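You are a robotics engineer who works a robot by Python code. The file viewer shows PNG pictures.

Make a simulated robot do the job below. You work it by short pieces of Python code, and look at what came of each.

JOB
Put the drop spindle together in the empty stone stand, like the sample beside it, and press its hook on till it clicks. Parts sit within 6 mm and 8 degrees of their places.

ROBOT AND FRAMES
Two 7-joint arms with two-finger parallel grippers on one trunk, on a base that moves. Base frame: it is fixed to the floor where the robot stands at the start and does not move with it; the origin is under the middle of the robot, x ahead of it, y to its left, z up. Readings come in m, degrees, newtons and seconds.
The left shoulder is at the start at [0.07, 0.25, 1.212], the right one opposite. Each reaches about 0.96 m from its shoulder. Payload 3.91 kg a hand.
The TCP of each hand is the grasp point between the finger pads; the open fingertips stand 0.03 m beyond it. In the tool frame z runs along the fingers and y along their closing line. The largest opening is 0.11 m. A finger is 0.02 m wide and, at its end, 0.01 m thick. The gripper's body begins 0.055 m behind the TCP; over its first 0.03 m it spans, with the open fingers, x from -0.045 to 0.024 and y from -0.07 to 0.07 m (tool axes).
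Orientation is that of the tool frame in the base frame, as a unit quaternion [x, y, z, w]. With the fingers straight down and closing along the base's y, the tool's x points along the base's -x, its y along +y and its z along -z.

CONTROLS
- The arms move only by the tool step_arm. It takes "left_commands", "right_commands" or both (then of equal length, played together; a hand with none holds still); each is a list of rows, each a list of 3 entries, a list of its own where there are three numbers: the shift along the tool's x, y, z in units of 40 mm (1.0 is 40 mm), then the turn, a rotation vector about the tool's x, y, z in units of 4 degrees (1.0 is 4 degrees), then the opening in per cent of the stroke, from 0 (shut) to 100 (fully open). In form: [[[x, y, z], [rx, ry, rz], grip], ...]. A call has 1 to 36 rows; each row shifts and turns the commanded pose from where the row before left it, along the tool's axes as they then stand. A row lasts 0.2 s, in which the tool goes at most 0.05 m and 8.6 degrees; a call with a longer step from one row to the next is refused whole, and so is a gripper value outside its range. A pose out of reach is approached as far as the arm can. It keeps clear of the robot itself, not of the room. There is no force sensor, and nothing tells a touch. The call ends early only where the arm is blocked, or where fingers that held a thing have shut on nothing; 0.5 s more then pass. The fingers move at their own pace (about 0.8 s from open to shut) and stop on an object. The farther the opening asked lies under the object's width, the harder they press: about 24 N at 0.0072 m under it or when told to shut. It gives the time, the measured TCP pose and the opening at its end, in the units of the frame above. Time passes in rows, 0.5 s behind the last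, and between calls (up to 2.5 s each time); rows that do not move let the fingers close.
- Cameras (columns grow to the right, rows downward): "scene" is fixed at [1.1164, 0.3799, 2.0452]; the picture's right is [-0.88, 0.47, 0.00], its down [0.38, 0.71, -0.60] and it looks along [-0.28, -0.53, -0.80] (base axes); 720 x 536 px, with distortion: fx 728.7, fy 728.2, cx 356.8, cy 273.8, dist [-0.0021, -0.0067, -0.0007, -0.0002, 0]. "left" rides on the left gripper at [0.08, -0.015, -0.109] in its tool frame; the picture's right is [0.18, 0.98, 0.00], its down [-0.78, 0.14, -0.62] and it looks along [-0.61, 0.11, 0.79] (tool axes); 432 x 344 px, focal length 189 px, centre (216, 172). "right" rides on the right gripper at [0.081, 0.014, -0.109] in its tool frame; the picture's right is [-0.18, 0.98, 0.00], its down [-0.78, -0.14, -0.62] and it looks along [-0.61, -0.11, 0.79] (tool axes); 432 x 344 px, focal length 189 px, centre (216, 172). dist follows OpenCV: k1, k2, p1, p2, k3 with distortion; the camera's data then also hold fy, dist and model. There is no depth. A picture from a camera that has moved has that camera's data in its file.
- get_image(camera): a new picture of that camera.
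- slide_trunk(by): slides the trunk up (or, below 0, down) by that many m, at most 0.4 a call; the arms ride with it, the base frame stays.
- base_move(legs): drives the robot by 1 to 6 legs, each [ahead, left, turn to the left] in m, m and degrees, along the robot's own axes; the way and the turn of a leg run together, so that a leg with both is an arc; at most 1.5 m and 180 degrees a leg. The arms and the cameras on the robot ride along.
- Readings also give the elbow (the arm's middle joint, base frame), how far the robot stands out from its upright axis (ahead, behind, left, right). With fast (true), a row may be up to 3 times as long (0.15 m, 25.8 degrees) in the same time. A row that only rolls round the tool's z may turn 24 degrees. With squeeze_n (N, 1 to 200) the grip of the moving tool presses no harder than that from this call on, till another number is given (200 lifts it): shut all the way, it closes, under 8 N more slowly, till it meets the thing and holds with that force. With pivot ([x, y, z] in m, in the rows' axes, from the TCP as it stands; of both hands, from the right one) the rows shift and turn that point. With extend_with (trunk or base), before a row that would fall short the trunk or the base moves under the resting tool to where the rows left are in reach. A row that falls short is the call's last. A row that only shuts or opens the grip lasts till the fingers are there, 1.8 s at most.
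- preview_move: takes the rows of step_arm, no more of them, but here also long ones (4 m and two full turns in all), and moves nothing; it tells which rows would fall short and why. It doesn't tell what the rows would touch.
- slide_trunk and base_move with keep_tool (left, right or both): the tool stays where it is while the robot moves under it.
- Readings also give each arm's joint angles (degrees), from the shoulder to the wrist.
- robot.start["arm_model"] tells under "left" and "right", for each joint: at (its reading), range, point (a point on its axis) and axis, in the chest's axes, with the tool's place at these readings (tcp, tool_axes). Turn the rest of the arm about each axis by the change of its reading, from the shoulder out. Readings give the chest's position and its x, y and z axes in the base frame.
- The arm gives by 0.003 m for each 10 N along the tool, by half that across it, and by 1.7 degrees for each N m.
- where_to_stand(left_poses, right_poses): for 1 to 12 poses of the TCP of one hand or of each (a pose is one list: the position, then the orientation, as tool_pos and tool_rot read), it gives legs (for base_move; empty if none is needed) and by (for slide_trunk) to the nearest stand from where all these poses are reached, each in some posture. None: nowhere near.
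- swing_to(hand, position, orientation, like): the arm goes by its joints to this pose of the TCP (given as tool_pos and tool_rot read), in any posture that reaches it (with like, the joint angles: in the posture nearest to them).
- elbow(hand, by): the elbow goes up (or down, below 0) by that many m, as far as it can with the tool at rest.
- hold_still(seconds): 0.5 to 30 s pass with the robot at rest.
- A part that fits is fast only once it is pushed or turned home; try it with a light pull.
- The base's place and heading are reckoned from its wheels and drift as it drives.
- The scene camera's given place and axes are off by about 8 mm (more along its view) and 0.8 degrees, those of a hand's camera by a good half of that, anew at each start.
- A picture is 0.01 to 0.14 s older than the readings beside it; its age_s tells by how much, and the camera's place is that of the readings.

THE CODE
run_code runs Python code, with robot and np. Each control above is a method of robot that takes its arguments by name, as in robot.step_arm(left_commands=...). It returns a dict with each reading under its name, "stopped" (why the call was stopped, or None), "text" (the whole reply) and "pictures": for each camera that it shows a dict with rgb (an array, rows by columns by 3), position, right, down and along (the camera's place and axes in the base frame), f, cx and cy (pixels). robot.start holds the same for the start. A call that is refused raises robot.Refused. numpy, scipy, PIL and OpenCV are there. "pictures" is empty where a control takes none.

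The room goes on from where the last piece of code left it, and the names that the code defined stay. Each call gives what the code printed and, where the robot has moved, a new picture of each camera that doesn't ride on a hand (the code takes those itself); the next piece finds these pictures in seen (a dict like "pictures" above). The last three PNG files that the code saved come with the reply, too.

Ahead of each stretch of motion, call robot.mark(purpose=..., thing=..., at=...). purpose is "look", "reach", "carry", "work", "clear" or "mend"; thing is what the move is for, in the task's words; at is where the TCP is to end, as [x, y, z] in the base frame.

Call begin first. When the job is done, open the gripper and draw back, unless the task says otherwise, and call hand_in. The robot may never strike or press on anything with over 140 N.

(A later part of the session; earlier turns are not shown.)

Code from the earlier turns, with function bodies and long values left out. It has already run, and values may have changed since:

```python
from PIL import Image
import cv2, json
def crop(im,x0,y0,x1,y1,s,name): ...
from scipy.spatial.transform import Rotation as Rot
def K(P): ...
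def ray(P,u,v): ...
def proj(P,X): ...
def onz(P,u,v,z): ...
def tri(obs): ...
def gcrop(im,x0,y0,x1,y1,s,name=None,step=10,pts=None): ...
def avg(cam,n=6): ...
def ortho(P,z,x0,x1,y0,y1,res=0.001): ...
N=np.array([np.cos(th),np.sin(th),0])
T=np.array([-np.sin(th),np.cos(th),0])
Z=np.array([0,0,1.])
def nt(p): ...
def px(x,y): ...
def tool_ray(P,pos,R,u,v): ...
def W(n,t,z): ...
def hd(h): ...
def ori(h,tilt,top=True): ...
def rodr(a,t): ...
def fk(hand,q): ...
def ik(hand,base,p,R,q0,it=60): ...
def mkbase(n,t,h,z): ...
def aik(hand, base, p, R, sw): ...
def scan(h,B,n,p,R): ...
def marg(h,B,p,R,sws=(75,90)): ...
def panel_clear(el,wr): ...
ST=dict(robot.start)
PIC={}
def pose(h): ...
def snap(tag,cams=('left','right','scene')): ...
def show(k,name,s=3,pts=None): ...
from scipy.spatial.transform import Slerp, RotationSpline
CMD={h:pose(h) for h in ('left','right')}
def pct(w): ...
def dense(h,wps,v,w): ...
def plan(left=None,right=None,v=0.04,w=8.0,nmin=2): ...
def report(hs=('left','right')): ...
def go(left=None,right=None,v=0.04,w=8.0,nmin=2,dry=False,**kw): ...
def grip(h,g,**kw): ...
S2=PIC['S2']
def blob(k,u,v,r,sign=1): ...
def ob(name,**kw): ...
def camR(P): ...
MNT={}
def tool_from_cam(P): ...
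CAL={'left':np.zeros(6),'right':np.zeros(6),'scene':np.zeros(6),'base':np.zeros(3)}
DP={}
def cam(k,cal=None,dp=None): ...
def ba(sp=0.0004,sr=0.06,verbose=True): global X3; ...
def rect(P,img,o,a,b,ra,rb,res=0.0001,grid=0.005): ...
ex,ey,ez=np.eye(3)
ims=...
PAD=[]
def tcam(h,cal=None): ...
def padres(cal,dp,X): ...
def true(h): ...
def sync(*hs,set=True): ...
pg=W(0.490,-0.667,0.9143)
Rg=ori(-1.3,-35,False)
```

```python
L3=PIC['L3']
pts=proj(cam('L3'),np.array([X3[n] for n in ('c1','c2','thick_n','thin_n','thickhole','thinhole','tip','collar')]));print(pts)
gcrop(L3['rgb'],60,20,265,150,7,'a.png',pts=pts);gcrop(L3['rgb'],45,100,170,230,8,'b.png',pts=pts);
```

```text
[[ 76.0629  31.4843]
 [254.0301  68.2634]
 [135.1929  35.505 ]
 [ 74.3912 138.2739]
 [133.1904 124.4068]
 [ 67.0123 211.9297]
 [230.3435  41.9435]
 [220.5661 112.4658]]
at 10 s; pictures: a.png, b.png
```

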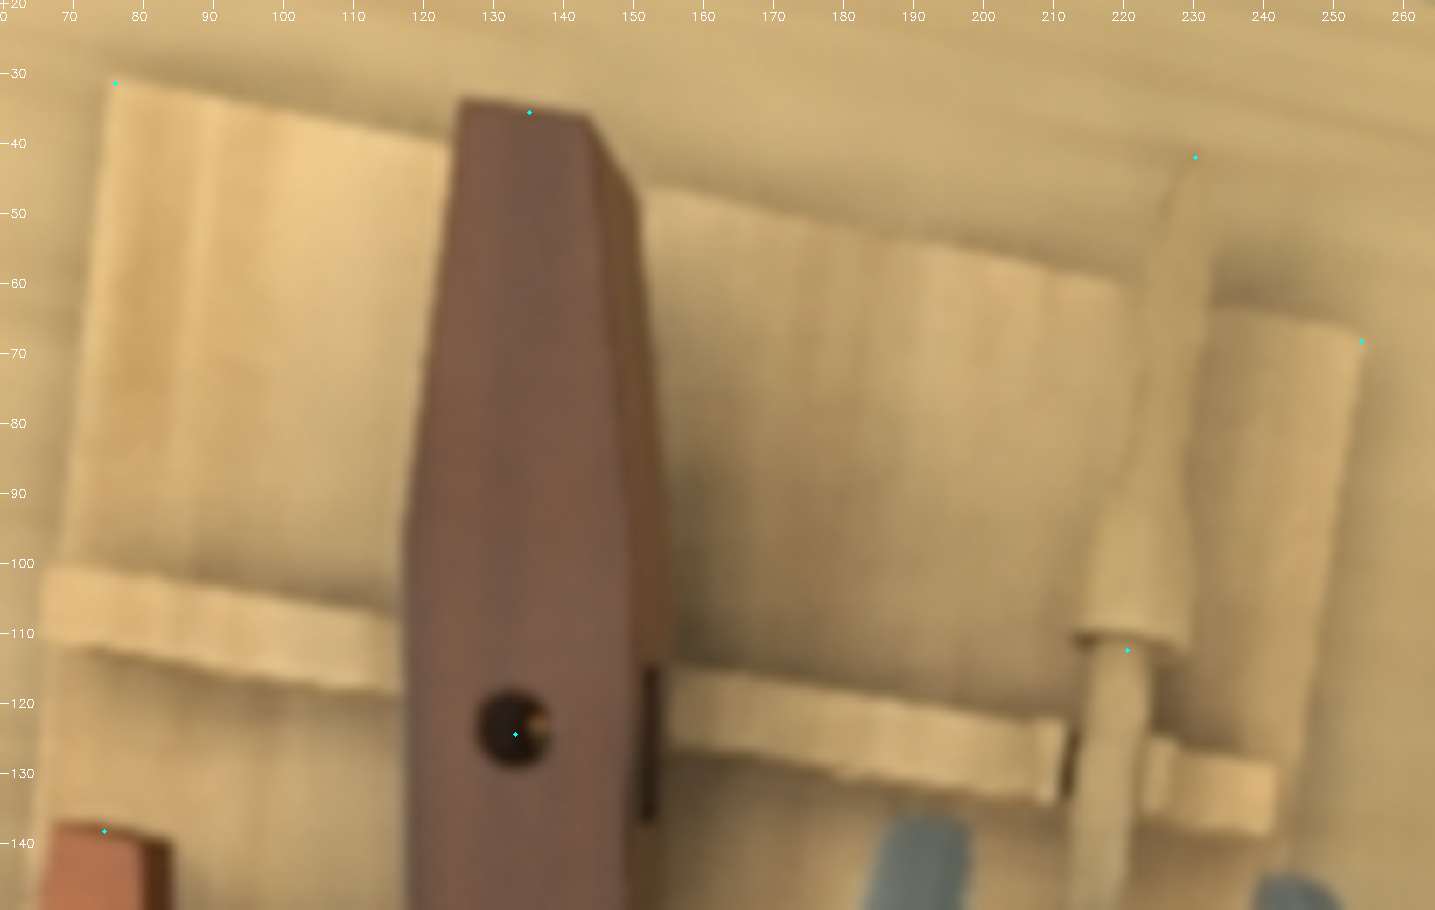

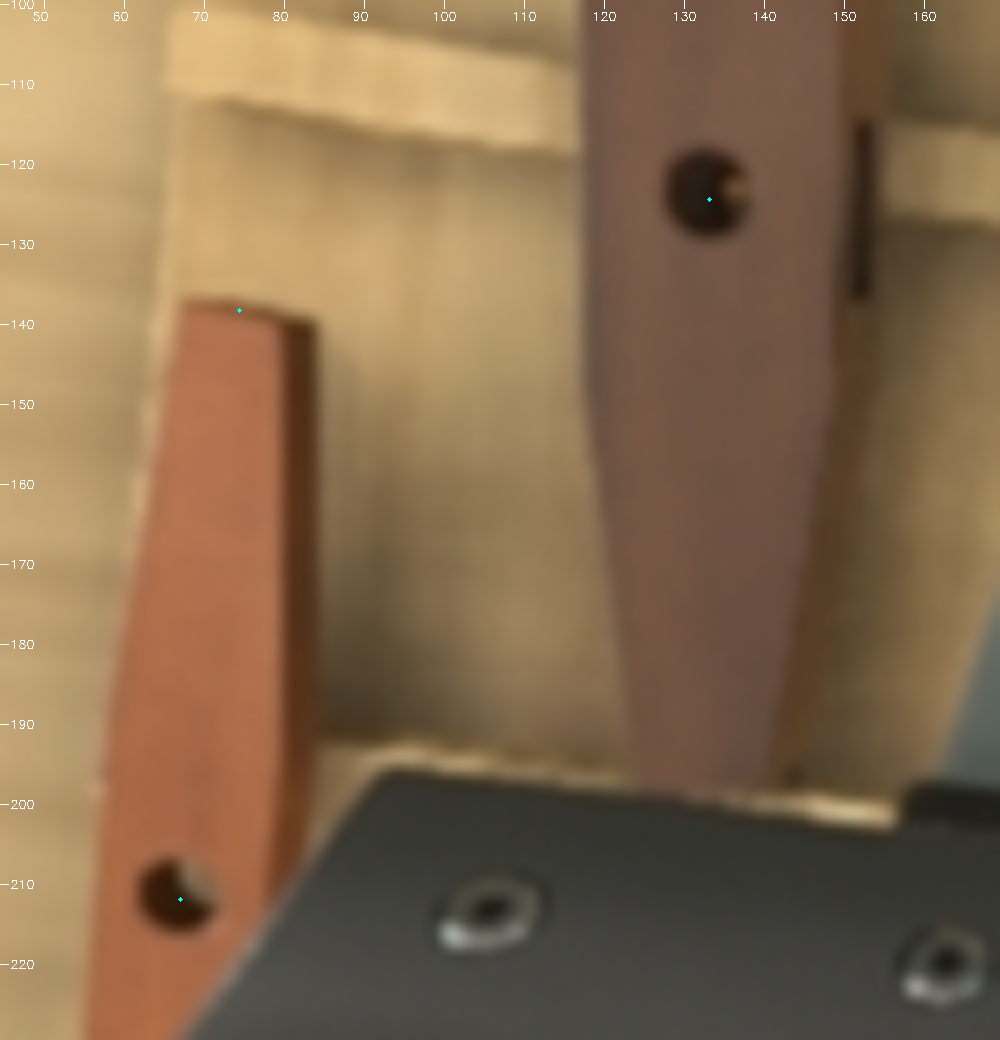

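```python
ob('c1',L3=(75.3,30.5));ob('c2',L3=(254.7,67.5));ob('thick_n',L3=(134.6,34.7));ob('thin_n',L3=(73.6,138.5));ob('thickhole',L3=(132.8,123.7));ob('thinhole',L3=(66.8,211.4));ob('collar',L3=(220.8,111.4))
ba(sp=0.0003,sr=0.04,verbose=False)
for n in ('c1','c2','c3','collar','thickhole','thinhole','stand'): print(n,nt(X3[n]))
sync('left')
pg=W(0.489,-0.6666,0.9148);Rg=ori(-1.1,-35,False)
if abs(X3['c2'][2]-0.883)<0.0012 and go(left=[(pg,Rg,pct(.028))],v=0.015):
    snap('4',('left',));sync('left',set=False)
    grip('left',0)
    snap('5',('left',));sync('left',set=False)
    Image.fromarray(np.vstack([rect(cam(k),PIC[k]['rgb'],W(0,-0.6665,.897),N,-T,(.36,.61),(-.025,.025),res=.0002,grid=.01) for k in ('L3','L4','L5')])).save('c.png');show('L5','a.png')
```

```text
left [-0.1 -3.2 -0.7 -0.6 -3.2 -3.4] +- [0.4 0.6 0.8 1.8 2.1 2.2]
right [ 0.8  2.8 -3.8 -4.  -1.  -2.9] +- [0.4 0.9 0.8 2.4 1.8 2.5]
scene [-24.4 -10.2  -3.2 -10.3  -8.    7.2] +- [6.2 7.1 4.3 5.1 4.6 3.2]
base [10.9 -7.3 -6.6] +- [1.9 4.7 5.4]
cost 21.997443507290516 91
c1 [ 0.3798 -0.8053  0.8846]
c2 [ 0.3821 -0.6363  0.8843]
c3 [ 0.6099 -0.6407  0.8825]
collar [ 0.4344 -0.6659  0.898 ]
thickhole [ 0.4596 -0.7371  0.9149]
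thinhole [ 0.541  -0.7889  0.901 ]
stand [ 0.4099 -1.0004  0.9129]
sync left [ 0.4887 -0.6668  0.9407] [-1.32  0.22  1.43] [ 0.35 -0.12  0.08]
at 10 s; pictures: none, as the robot has not moved
```

```python
pg=W(0.489,-0.6666,0.9154)
if go(left=[(pg,Rg,pct(.028))],v=0.015):
    snap('4',('left',));sync('left',set=False)
    grip('left',0)
    snap('5',('left',));sync('left',set=False)
    Image.fromarray(np.vstack([rect(cam(k),PIC[k]['rgb'],W(0,-0.6665,.898),N,-T,(.36,.61),(-.025,.025),res=.0002,grid=.01) for k in ('L3','L4','L5')])).save('c.png');show('L5','a.png')
```

```text
left nt [ 0.4892 -0.6669  0.9158] err mm [ 0.2 -0.3  0.4] deg [-0.04 -0.11 -0.16] w 0.0273 q [76.9, 35.7, -89.3, 77.0, -66.4, 93.5, -111.7] el [ 0.46 -0.33  1.14]
t 10.8 stopped None chest [0.2603, -0.4879, 1.2112] [0.2553, -0.4849, 10.3]
sync left [ 0.49   -0.6654  0.9185] [0.99 1.25 3.12] [-0.05 -0.15 -0.27]
left nt [ 0.4905 -0.6664  0.9158] err mm [1.5 0.2 0.4] deg [-0.04 -0.11 -0.16] w 0.0068 q [76.9, 35.6, -89.3, 76.8, -66.3, 93.6, -111.8] el [ 0.46 -0.32  1.14]
t 11.4 stopped None chest [0.2604, -0.488, 1.2111] [0.2553, -0.4849, 10.3]
sync left [ 0.4901 -0.6663  0.9175] [1.14 0.27 2.14] [ 0.03 -0.01 -0.27]
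at 11 s; pictures: scene, c.png, a.png
```

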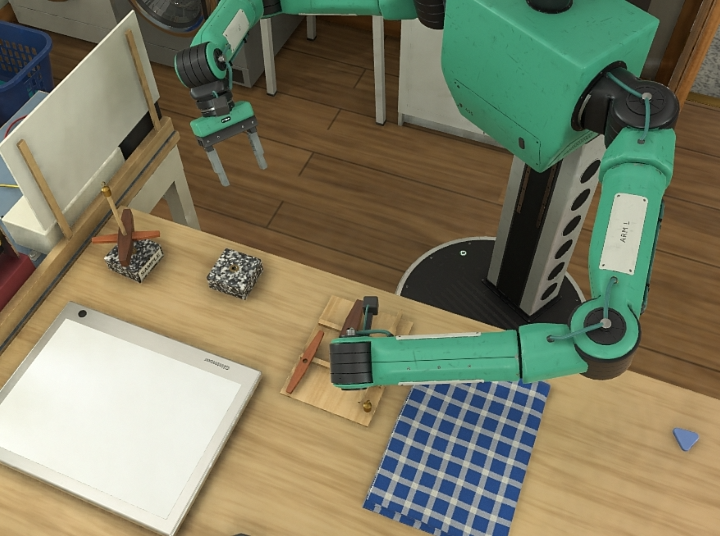

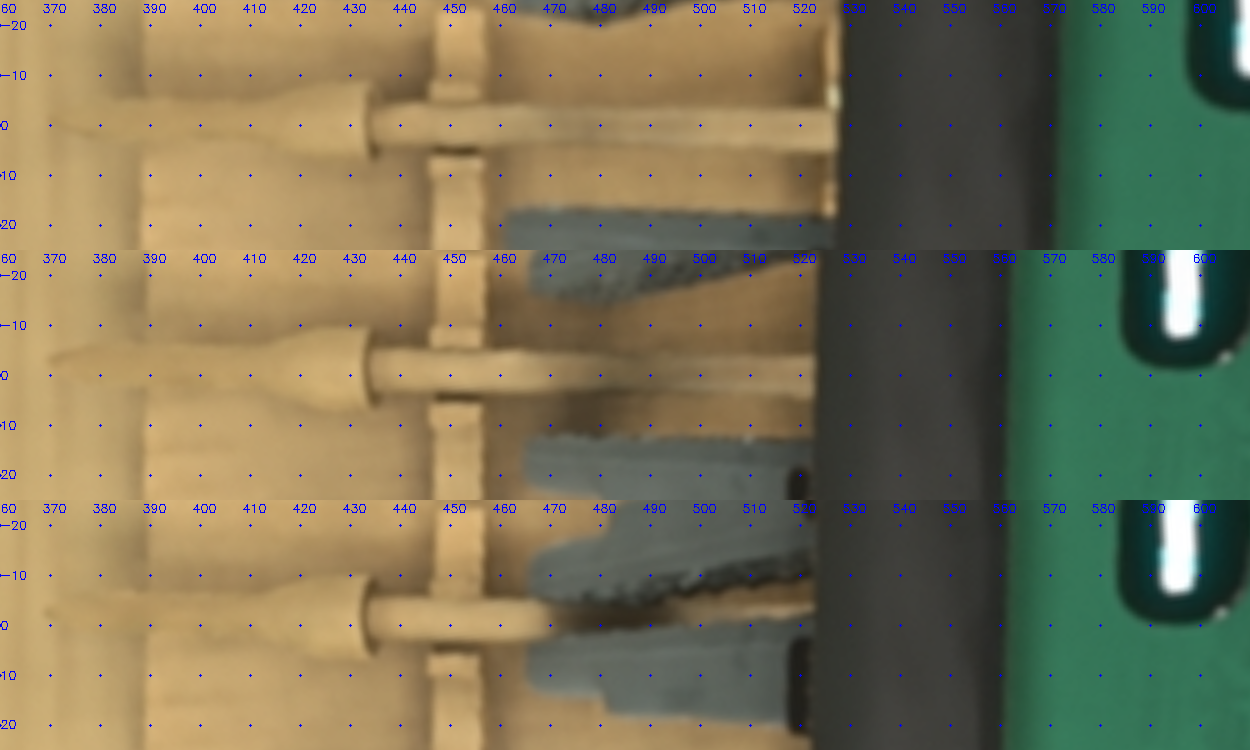

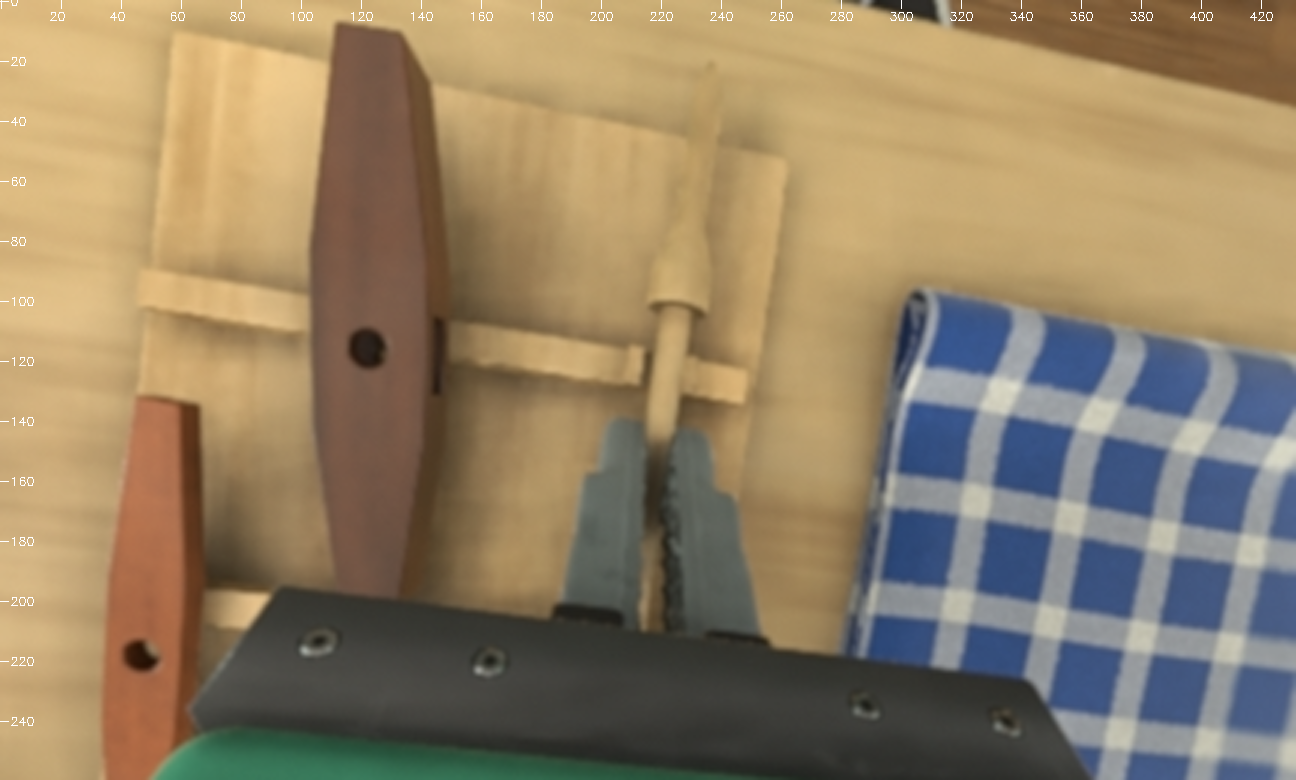

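```python
def best(h):
    p,R=true(h);p2,R2=pose(h)
    return (p+p2)/2,Rot.from_matrix([R,R2]).mean().as_matrix()
p,R=best('left');CMD['left']=((2*p+CMD['left'][0])/3,R)
tip_t=R.T@(W(0.369,-0.6636,0.898)-p);ax_t=R.T@hd(-1.2);print(tip_t,ax_t)
Ri=ori(-75,55,False);print(Ri@ax_t)
hole=X3['stand'].copy()
pi_=hole+0.02*Z-Ri@tip_t
p0,R0c=CMD['left']
Rm=Slerp([0,1],Rot.from_matrix([R0c,Ri]))
wl=[(p0+0.045*Z,R0c),(W(0.455,-0.78,1.06),Rm(.5).as_matrix()),(pi_,Ri)]
wr=[(W(0.32,-1.035,0.965),ori(20,50),pct(.056))]
out,path=plan(wl,wr)
B=(np.array(ST['chest position']),np.array(ST['chest axes']).T)
for p,R in zip(*path['left'][:2]): print(np.round(nt(p+R@tip_t),3),np.round(nt(p+R@(tip_t+.215*ax_t)),3),np.round(nt(p+R@MNT['left'][0]),3),np.round(aik('left',B,p,R,90)[0]))
go(wl,wr,dry=True)
```

```text
[ 0.0888 -0.      0.0848] [-0.8198  0.002  -0.5727]
[0.0021 0.001  1.    ]
[ 0.369 -0.664  0.912] [ 0.583 -0.668  0.912] [ 0.486 -0.681  1.066] [  79.   36.  -90.   77.  -65.   94. -112.]
[ 0.369 -0.664  0.944] [ 0.584 -0.668  0.945] [ 0.486 -0.681  1.098] [  82.   36.  -90.   78.  -63.   96. -110.]
[ 0.367 -0.669  0.971] [ 0.581 -0.685  0.988] [ 0.472 -0.684  1.134] [  86.   37.  -90.   82.  -63.   95. -111.]
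[ 0.366 -0.679  0.98 ] [ 0.576 -0.708  1.018] [ 0.455 -0.688  1.153] [  88.   36.  -90.   85.  -66.   92. -112.]
[ 0.366 -0.69   0.983] [ 0.569 -0.731  1.043] [ 0.438 -0.692  1.164] [  90.   36.  -90.   88.  -69.   89. -115.]
[ 0.368 -0.704  0.982] [ 0.561 -0.753  1.064] [ 0.423 -0.697  1.169] [  92.   35.  -90.   91.  -73.   86. -117.]
[ 0.371 -0.718  0.979] [ 0.551 -0.774  1.082] [ 0.409 -0.701  1.169] [  92.   35.  -89.   93.  -77.   82. -119.]
[ 0.375 -0.735  0.973] [ 0.541 -0.795  1.097] [ 0.397 -0.705  1.165] [  93.   34.  -89.   95.  -81.   78. -121.]
[ 0.38  -0.753  0.966] [ 0.529 -0.814  1.109] [ 0.387 -0.71   1.156] [  93.   33.  -89.   98.  -86.   74. -122.]
[ 0.386 -0.773  0.958] [ 0.516 -0.833  1.118] [ 0.378 -0.717  1.144] [  92.   33.  -89.   99.  -92.   70. -124.]
[ 0.391 -0.798  0.951] [ 0.502 -0.855  1.127] [ 0.371 -0.727  1.131] [  92.   31.  -89.  101.  -98.   66. -125.]
[ 0.396 -0.829  0.945] [ 0.486 -0.879  1.134] [ 0.365 -0.743  1.117] [  91.   29.  -90.  101. -104.   62. -126.]
[ 0.401 -0.865  0.94 ] [ 0.469 -0.906  1.14 ] [ 0.361 -0.764  1.102] [  90.   26.  -90.  100. -110.   58. -127.]
[ 0.404 -0.905  0.937] [ 0.451 -0.935  1.145] [ 0.357 -0.79   1.087] [  89.   23.  -91.   99. -117.   54. -128.]
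[ 0.407 -0.948  0.934] [ 0.432 -0.965  1.147] [ 0.356 -0.819  1.071] [  88.   20.  -91.   96. -124.   49. -129.]
[ 0.409 -0.984  0.933] [ 0.417 -0.99   1.148] [ 0.355 -0.844  1.057] [  87.   17.  -92.   94. -130.   45. -130.]
[ 0.41  -1.     0.933] [ 0.41  -1.     1.148] [ 0.356 -0.856  1.051] [  87.   15.  -92.   92. -132.   43. -131.]
PREVIEW [17, 17] every row is in reach
at 11 s; pictures: scene
```

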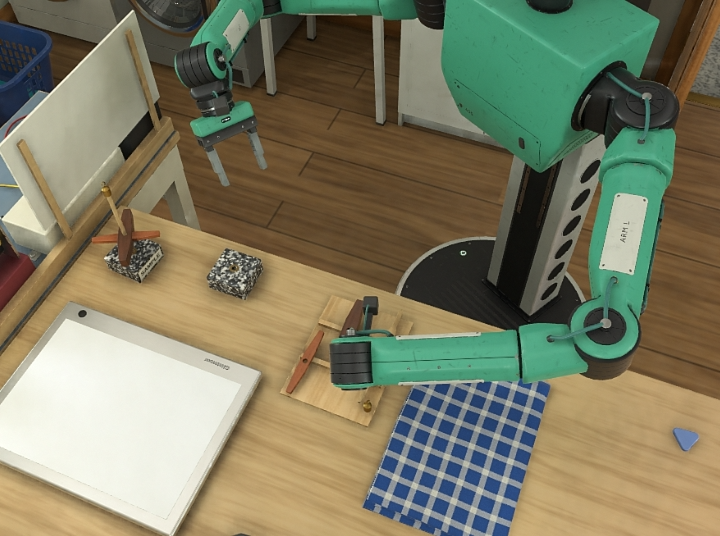

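```python
robot.mark(purpose='carry',thing='spindle shaft',at=(pi_-0.05*Z).tolist())
if go(wl,wr):
    snap('6');sync('left','right',set=False)
    p,R=best('left');pts=np.array([p+R@(tip_t+s*ax_t) for s in (0,.065,.213)]+[hole])
    show('L6','a.png',pts=proj(cam('L6'),pts));show('R6','b.png',pts=proj(cam('R6'),pts[[0,1,3]]))
    gcrop(PIC['S6']['rgb'],160,160,320,310,6,'c.png',pts=proj(cam('S6'),pts))
```

```text
left nt [ 0.4046 -0.983   1.0534] err mm [-0.6 -0.5 -0.9] deg [-0.21  0.41  0.16] w 0.0068 q [82.9, 15.6, -88.0, 93.0, -133.7, 45.9, -132.7] el [ 0.45 -0.47  1.17]
right nt [ 0.3194 -1.0357  0.9659] err mm [-0.6 -0.7  0.9] deg [-0.02  0.01  0.27] w 0.0563 q [56.3, 59.2, -66.0, 109.3, -103.9, 40.2, -4.9] el [-0.18 -1.17  1.09]
t 15.4 stopped None chest [0.26, -0.4901, 1.2115] [0.2553, -0.4849, 10.3]
sync left [ 0.4065 -0.9833  1.0531] [ 1.36 -0.85 -1.21] [-0.34  0.44  0.26]
sync right [ 0.3197 -1.0365  0.9651] [-0.26 -1.49  0.07] [-0.    0.04  0.37]
at 15 s; pictures: scene, a.png, b.png, c.png
```

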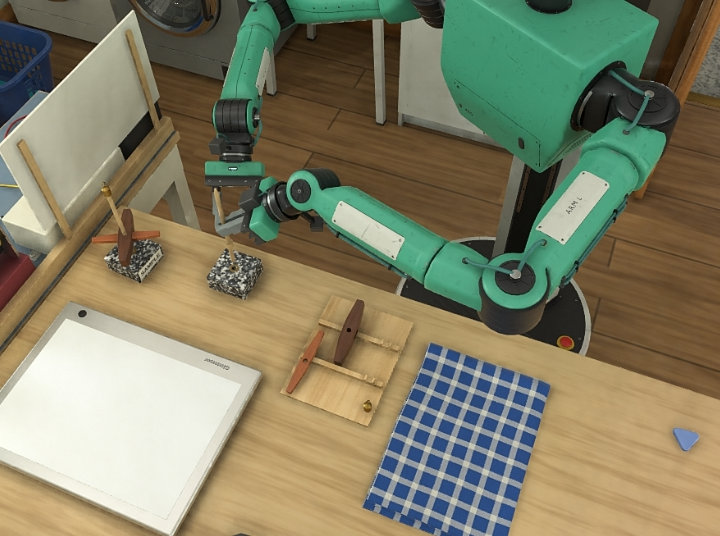

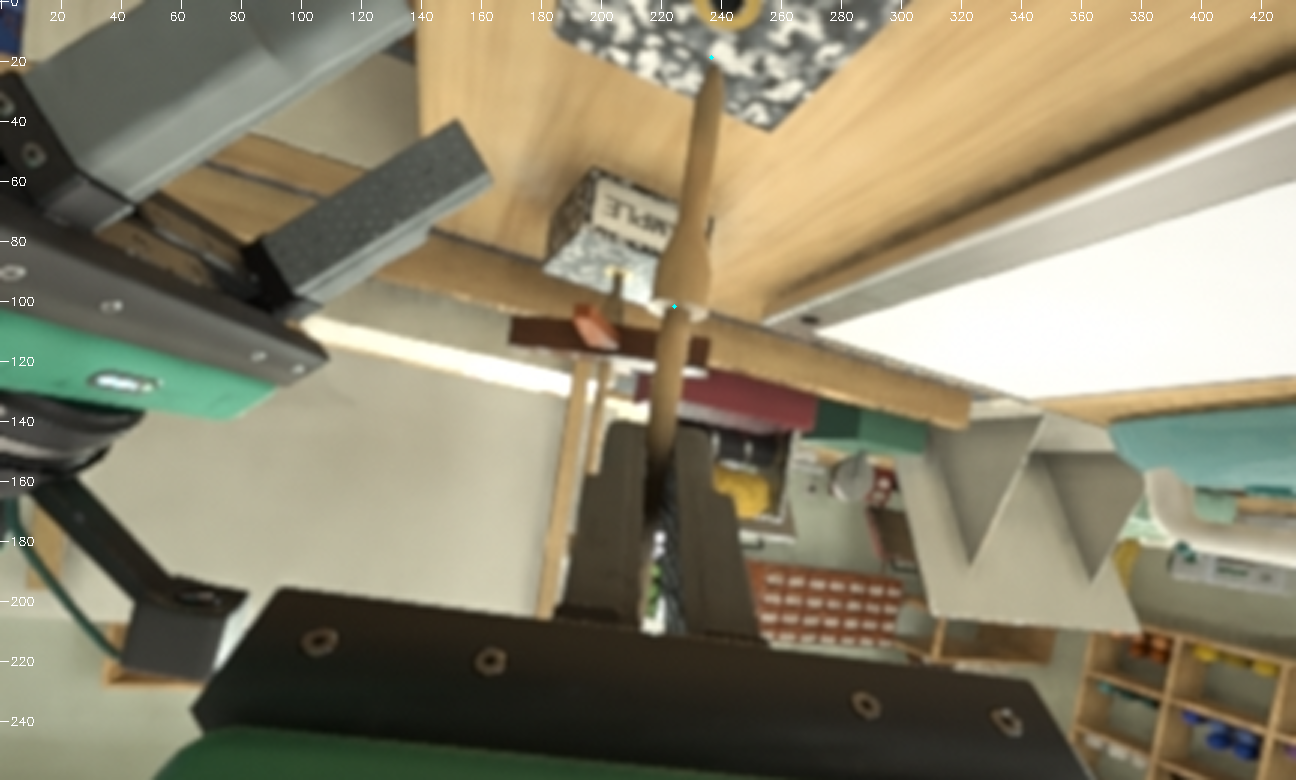

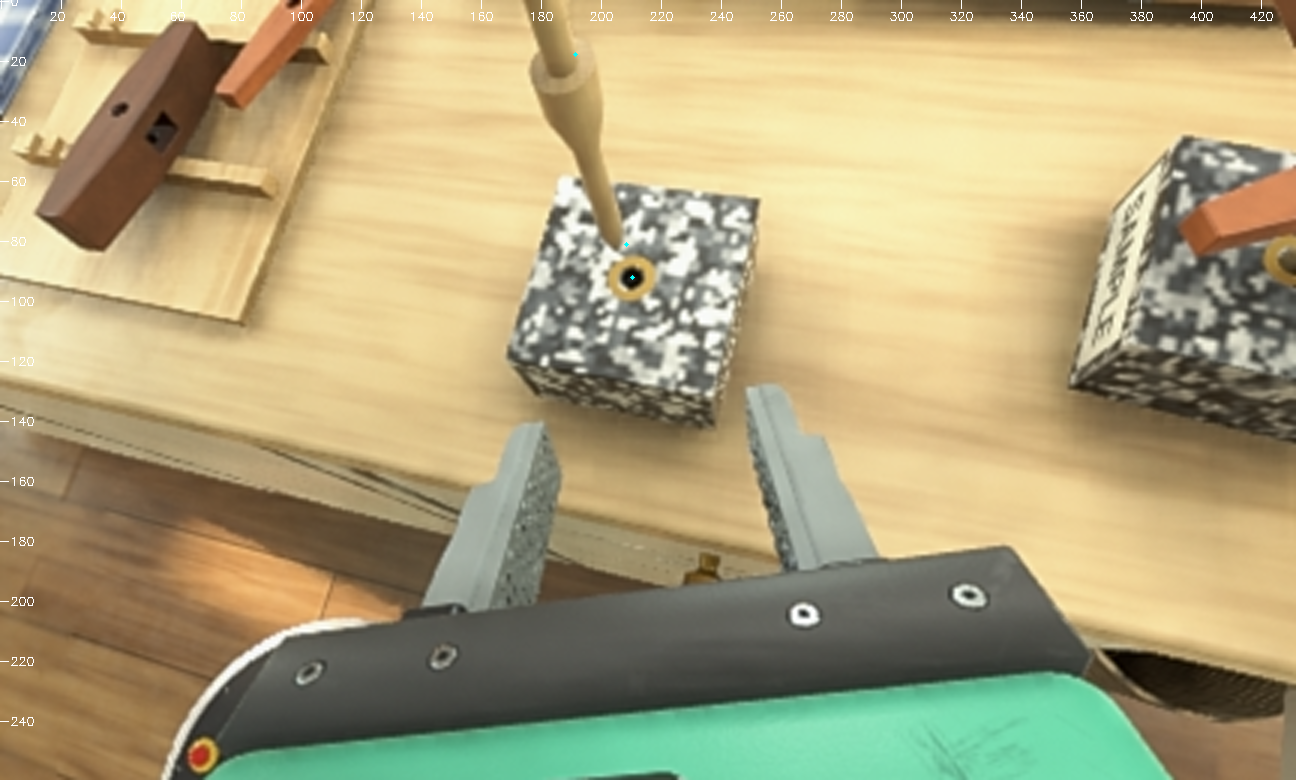

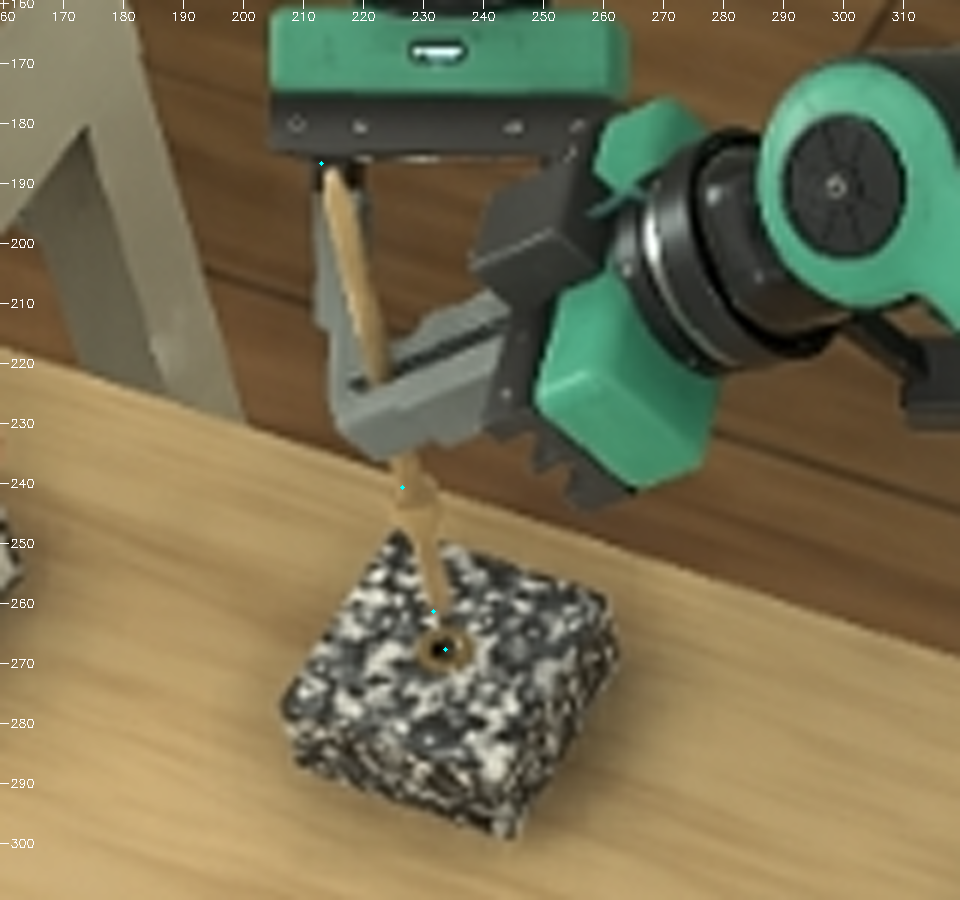

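```python
def vplane(k,c,zr,half=0.02,res=0.00015,grid=0.005):
    C=cam(k);d=c-C['position'];d[2]=0;d/=np.linalg.norm(d);a=np.cross(d,Z)
    print(k,'right axis nt',nt(a))
    return rect(C,PIC[k]['rgb'],c,a,-Z,(-half,half),(-zr[1],-zr[0]),res,grid)
Image.fromarray(np.hstack([vplane(k,hole,(-.02,.13),.025) for k in ('L6','R6','S6')])).save('a.png')
pts=proj(cam('R6'),np.array([X3[n] for n in ('c1','thick_n','thin_n','thickhole','thinhole','thick_f')]))
gcrop(PIC['R6']['rgb'],0,0,130,115,9,'b.png',pts=pts);
gcrop(PIC['L6']['rgb'],150,40,270,160,8,'c.png');
```

```text
L6 right axis nt [-0.9356 -0.353   0.    ]
R6 right axis nt [ 0.467  -0.8842  0.    ]
S6 right axis nt [-0.6237  0.7817  0.    ]
at 15 s; pictures: a.png, b.png, c.png
```

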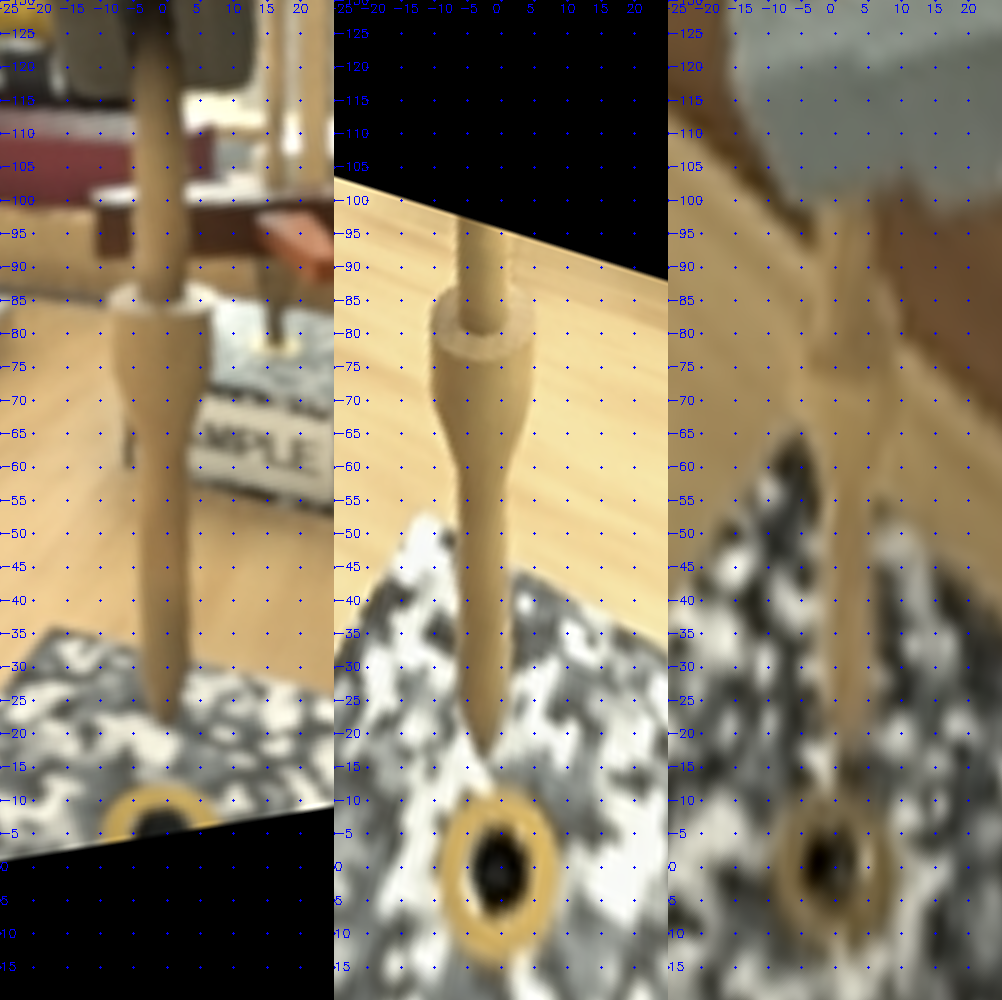

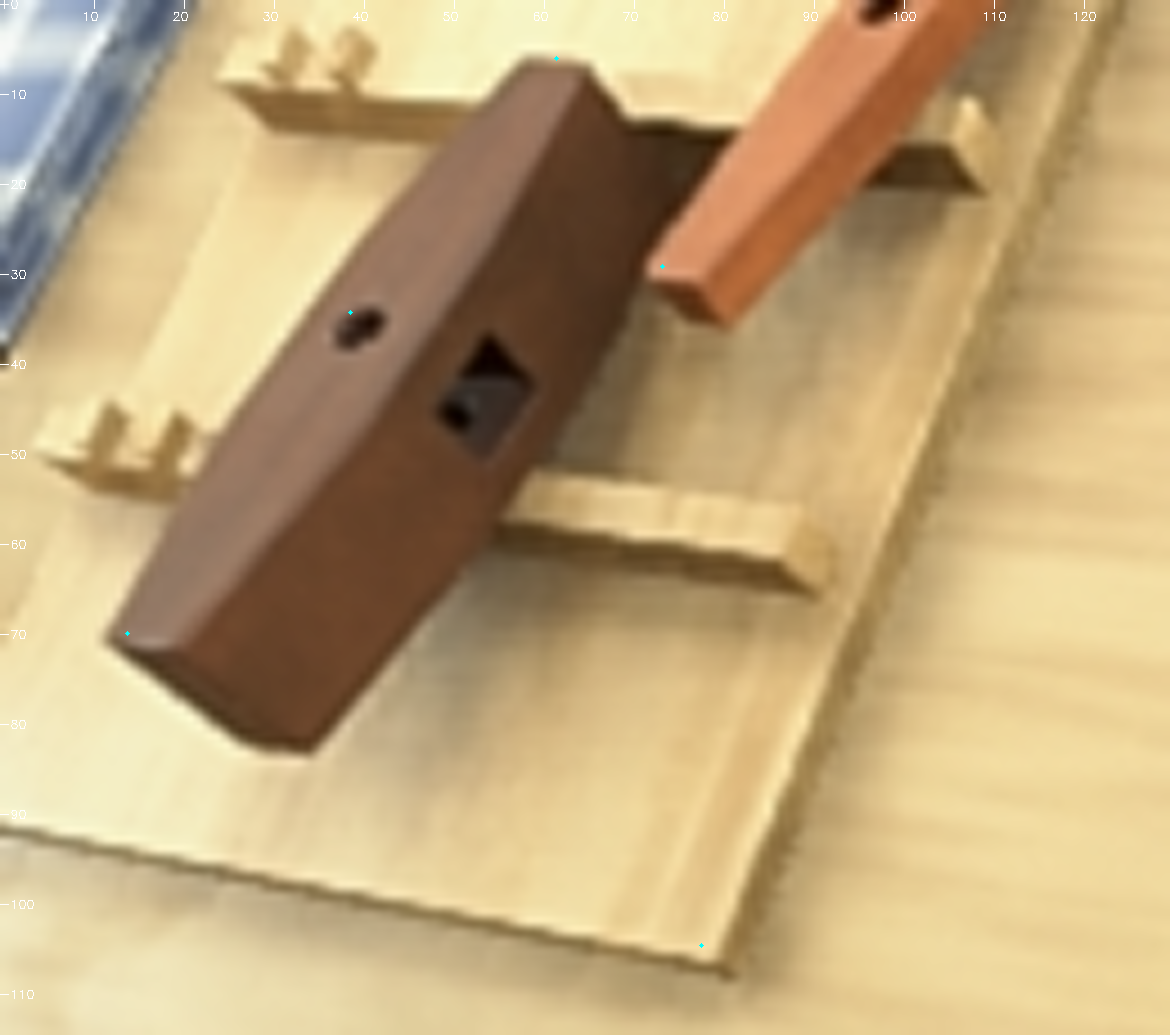

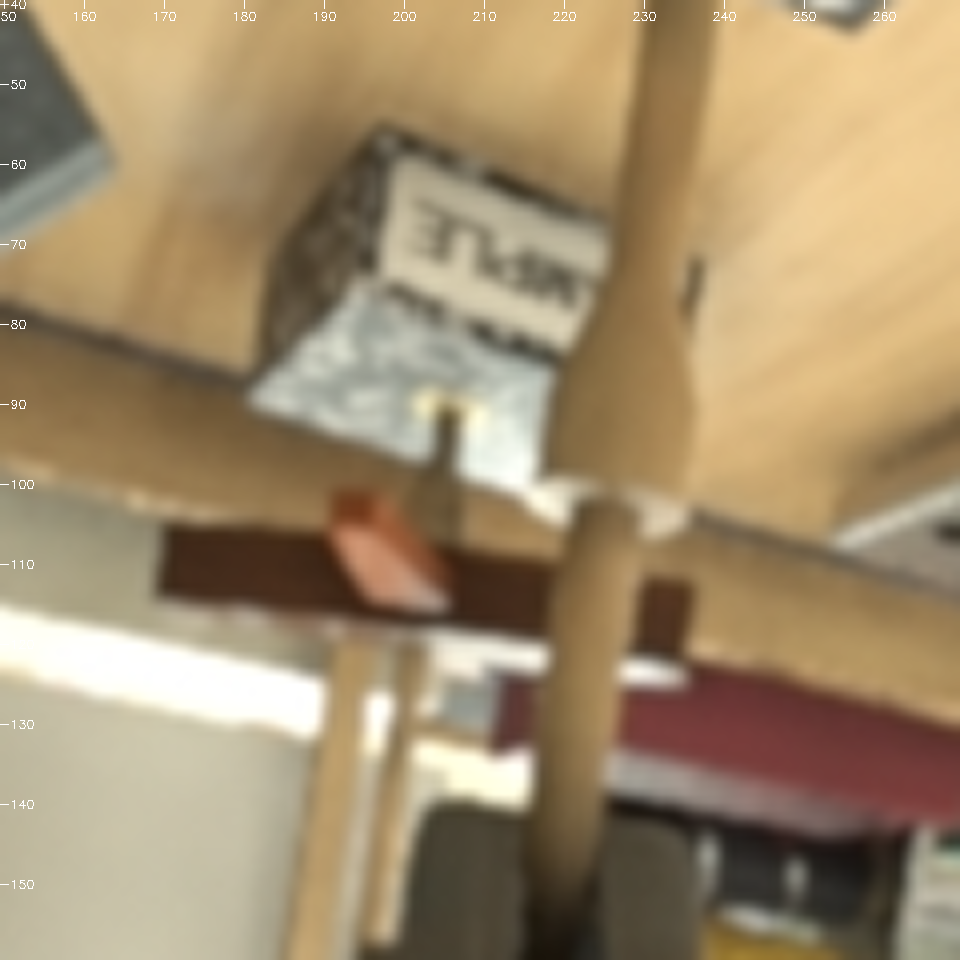

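```python
ob('stand',R6=blob('R6',210.3,92.5,6));ob('c1',R6=(79.2,106.3),L5=(57.5,10));ob('thickhole',R6=(39.5,35.9),L5=blob('L5',122,115.5,9));ob('thick_n',R6=(15,71.1),L5=(122.2,8.4));ob('thick_f',R6=(61.6,6.0));ob('thin_n',R6=(74.4,30.3))
ob('s_nl',R6=(168.5,118));ob('s_fl',R6=(186.3,58));ob('s_fr',R6=(252.7,66));ob('sample',L6=(205.6,90.2),R6=(430,86.3))
ob('thinhole',L5=(46.8,218));ob('c2',L5=(262,52.3))
ba(sp=0.0007,sr=0.08)
smp=X3['sample'].copy();smp[2]=X3['stand'][2]
Image.fromarray(np.hstack([vplane(k,smp,(-.02,.23),.04,res=.00025,grid=.01) for k in ('L6','S6','L1')])).save('a.png')
```

```text
left [-0.1 -3.4 -0.5 -0.6 -2.9 -3.7] +- [0.4 0.7 0.8 2.4 2.4 2. ]
right [ 1.   2.7 -3.6 -3.7 -2.1 -2.3] +- [0.4 0.7 0.7 2.5 2.  1.9]
scene [-23.7  -7.   -3.3  -8.2  -8.5   8.1] +- [6.  6.9 4.4 4.9 4.4 3.1]
base [10.1 -8.  -5.8] +- [2.1 4.9 5.5]
cost 26.389309386208655 123
stand [ 0.4098 -1.0003  0.9131] [0.6 0.6 1. ] {'S1': [0.0, -0.0], 'L1': [-0.0, 0.0], 'R1': [0.0, -0.0], 'R2': [0.0, -0.1], 'R6': [0.0, 0.1]}
thickhole [ 0.4594 -0.7372  0.9139] [0.5 0.5 0.9] {'S1': [0.1, -0.1], 'L1': [0.0, 0.1], 'L2': [-0.1, -0.1], 'L0': [0.1, -0.2], 'L3': [0.1, 0.1], 'R6': [0.2, -0.2], 'L5': [-0.1, -0.2]}
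thinhole [ 0.541  -0.789   0.9003] [0.7 0.5 1.1] {'S1': [-0.0, 0.1], 'L1': [0.1, -0.0], 'L2': [0.1, -0.1], 'L3': [-0.0, 0.1], 'L5': [-0.0, -0.0]}
c1 [ 0.379  -0.8061  0.8829] [0.5 0.6 0.9] {'S1': [-0.2, -0.6], 'L1': [-0.5, 0.0], 'L2': [0.2, 0.0], 'L3': [0.1, 0.1], 'R6': [-0.2, -0.0], 'L5': [-0.0, 0.1]}
c2 [ 0.3816 -0.6364  0.8837] [0.8 0.7 1.3] {'S1': [0.4, -0.1], 'L1': [-0.1, -0.3], 'L2': [0.1, -0.1], 'L0': [-0.2, 0.5], 'L3': [-0.4, -0.2], 'L5': [0.2, 0.4]}
c3 [ 0.6099 -0.6407  0.8817] [1.1 1.1 2. ] {'S1': [0.1, 0.0], 'L1': [-0.1, 0.1]}
s_nl [ 0.3716 -0.9606  0.9138] [0.6 0.9 1.3] {'S1': [-0.7, 0.2], 'R1': [0.2, -0.4], 'R2': [-0.0, 0.7], 'R6': [-0.3, -0.4]}
s_nr [ 0.3697 -1.04    0.9105] [0.9 0.8 1.7] {'S1': [0.2, 0.2], 'L1': [-0.3, -0.7], 'R2': [0.5, -0.2]}
s_fr [ 0.449  -1.04    0.9123] [0.8 0.8 1.2] {'S1': [0.2, -0.1], 'L1': [0.1, 0.3], 'R2': [0.0, -0.0], 'R6': [0.1, 0.1]}
s_fl [ 0.4498 -0.9603  0.9129] [0.7 1.  1.3] {'L1': [0.1, -0.2], 'R1': [-0.3, 0.6], 'R2': [-0.3, -0.1], 'R6': [0.0, -0.0]}
s_nlb [ 0.3702 -0.9599  0.8786] [0.8 0.9 1.6] {'L1': [0.1, 0.2], 'R1': [0.4, 0.0], 'R2': [0.0, 0.4]}
thick_n [ 0.3952 -0.7396  0.9231] [0.5 0.6 0.9] {'L2': [-0.1, -0.2], 'L1': [-0.2, 0.3], 'S1': [0.2, 0.4], 'L3': [-0.0, -0.1], 'R6': [-0.1, 0.1], 'L5': [0.1, 0.1]}
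thick_f [ 0.5229 -0.7347  0.9036] [0.8 1.  1.2] {'L1': [1.0, -0.0], 'S1': [-0.8, -0.2], 'R6': [-0.1, 0.2]}
thin_n [ 0.4772 -0.7834  0.9093] [0.6 0.6 1. ] {'L2': [-0.3, 0.5], 'L1': [-0.3, 0.1], 'S1': [0.3, 0.3], 'L3': [0.1, -0.2], 'R6': [-0.2, 0.2]}
thin_f [ 0.604  -0.7939  0.889 ] [1.1 1.1 2. ] {'L1': [0.3, -0.1], 'S1': [-0.2, -0.1]}
tip [ 0.3686 -0.6652  0.8954] [1.4 1.3 4. ] {'L2': [0.3, 0.0], 'L1': [-0.3, 0.1]}
collar [ 0.4341 -0.6659  0.8972] [0.9 0.8 2.8] {'L2': [0.1, 0.0], 'L1': [0.2, -0.4], 'S1': [-0.1, -0.4], 'L3': [-0.2, 0.2]}
cloth1 [ 0.4143 -0.5931  0.8863] [1.1 1.1 2.4] {'S1': [-0.3, -0.4], 'L0': [-0.0, -0.6], 'L1': [0.1, 0.1], 'L2': [0.0, 0.4]}
cloth2 [ 0.7415 -0.5942  0.8792] [1.8 1.7 2.4] {'S1': [-0.0, 0.3], 'L0': [-0.6, 0.4], 'L1': [0.4, -0.6], 'R0': [-0.1, 0.1]}
estop [-0.0864 -0.3159  0.28  ] [7.7 3.  9.6] {'S1': [-0.1, 0.1], 'L2': [-0.3, 0.3], 'R2': [-0.7, 0.2]}
hook [ 0.5809 -0.6527  0.8921] [1.7 1.7 3.4] {'S1': [-0.2, -0.0], 'L1': [0.2, -0.1]}
sample [ 0.4473 -1.2104  0.913 ] [2.4 1.2 2.2] {'L1': [-0.6, 0.3], 'R2': [-0.3, -0.8], 'L6': [0.0, -0.7], 'R6': [0.4, 0.0]}
L6 right axis nt [-0.968 -0.251  0.   ]
S6 right axis nt [-0.7577  0.6526  0.    ]
L1 right axis nt [-0.9775 -0.2108  0.    ]
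at 15 s; pictures: a.png
```

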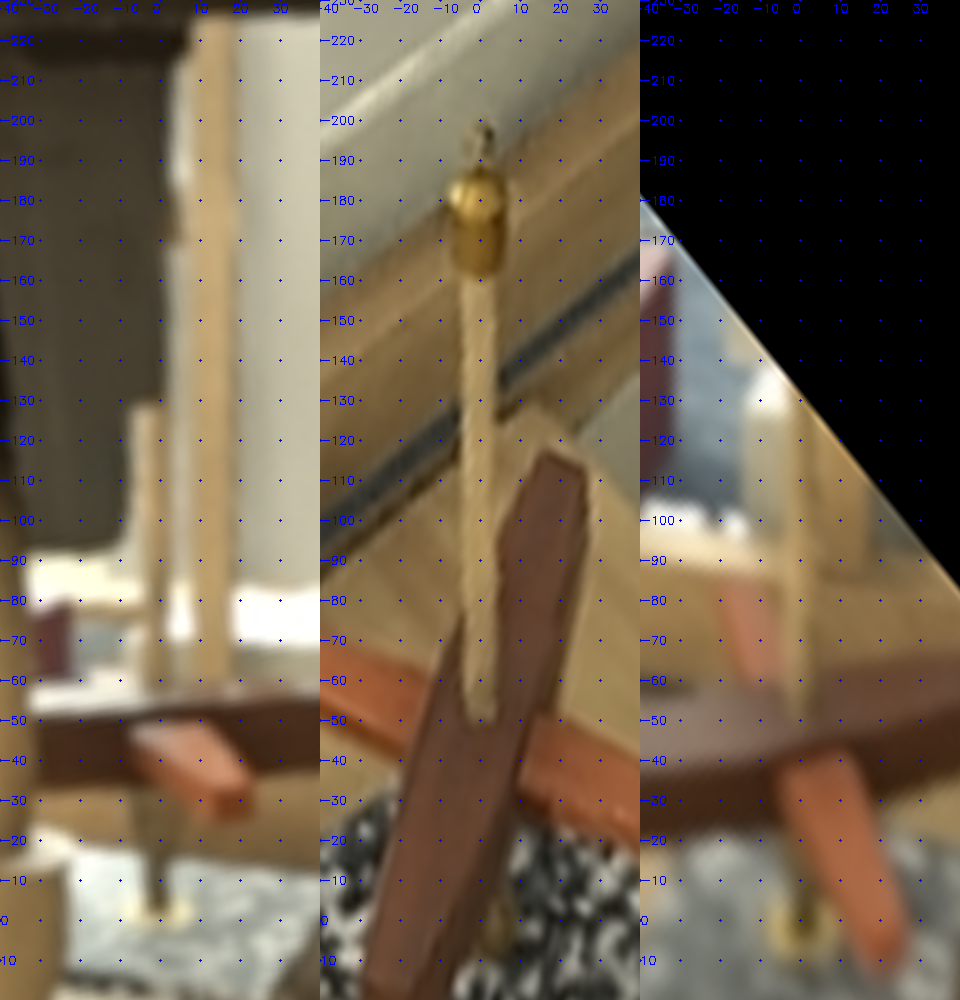

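```python
p,R=CMD['left']
if go(left=[(p+W(.00096,-.00198,-.012),R),(p+W(.00096,-.00198,-.022),R)],v=0.012):
    snap('7');sync('left',set=False)
    hole=X3['stand'].copy()
    Image.fromarray(np.hstack([vplane(k,hole,(-.02,.11),.025) for k in ('L7','R7','S7')])).save('a.png')
```

```text
left nt [ 0.4076 -0.9845  1.0321] err mm [ 1.5 -0.1 -0.2] deg [-0.02  0.11  0.21] w 0.0068 q [81.1, 15.4, -88.9, 92.1, -136.1, 44.7, -132.4] el [ 0.44 -0.47  1.15]
t 17.1 stopped None chest [0.2601, -0.4902, 1.2115] [0.2553, -0.4849, 10.3]
sync left [ 0.4072 -0.9843  1.0311] [ 1.03  0.13 -1.18] [-0.01  0.05  0.2 ]
L7 right axis nt [-0.9368 -0.35    0.    ]
R7 right axis nt [ 0.4708 -0.8822  0.    ]
S7 right axis nt [-0.6235  0.7818  0.    ]
at 17 s; pictures: scene, a.png
```

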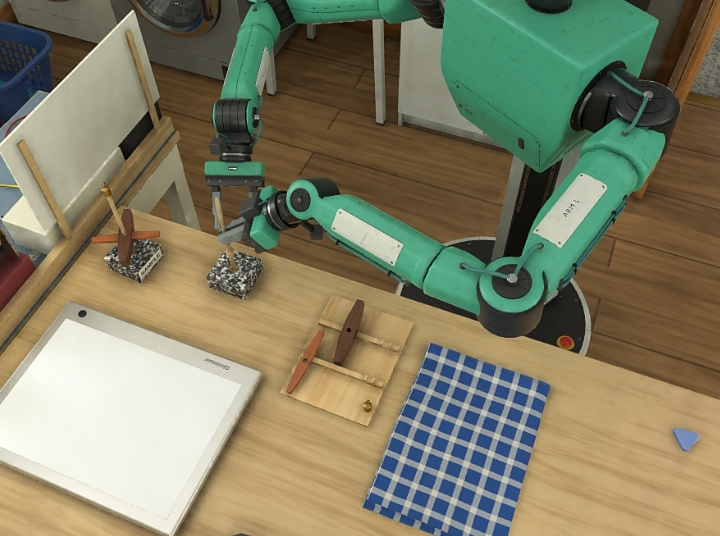

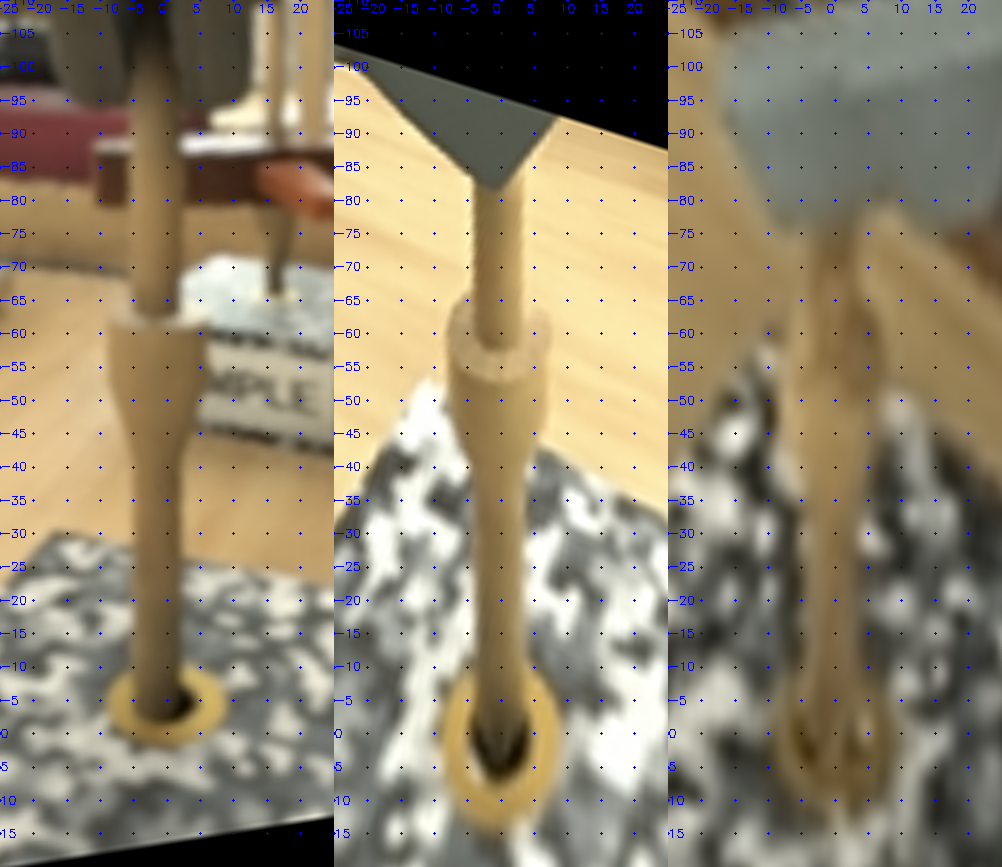

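```python
p,R=CMD['left']
if go(left=[(p+W(-.001,-.0005,-.004),R),(p+W(-.001,-.0005,-.0275),R)],v=0.009):
    snap('8');sync('left',set=False)
    Image.fromarray(np.hstack([vplane(k,hole,(-.02,.11),.025) for k in ('L8','R8','S8')]+[vplane('L8',smp,(-.02,.11),.025)])).save('a.png')
    Image.fromarray(np.hstack([gcrop(PIC[k]['rgb'],190,20,270,160,6) for k in ('L7','L8')])).save('b.png')
```

```text
left nt [ 0.4053 -0.985   1.0046] err mm [ 0.1 -0.1 -0.2] deg [-0.29  0.06  0.16] w 0.0068 q [78.6, 15.2, -89.6, 91.4, -139.1, 43.2, -131.4] el [ 0.44 -0.47  1.13]
t 18.3 stopped None chest [0.26, -0.4903, 1.2116] [0.2553, -0.4849, 10.3]
sync left [ 0.4064 -0.9855  1.0052] [ 1.24 -0.57  0.4 ] [-0.2   0.08  0.08]
L8 right axis nt [-0.9347 -0.3555  0.    ]
R8 right axis nt [ 0.4702 -0.8826  0.    ]
S8 right axis nt [-0.6235  0.7818  0.    ]
L8 right axis nt [-0.9679 -0.2515  0.    ]
at 18 s; pictures: scene, a.png, b.png
```

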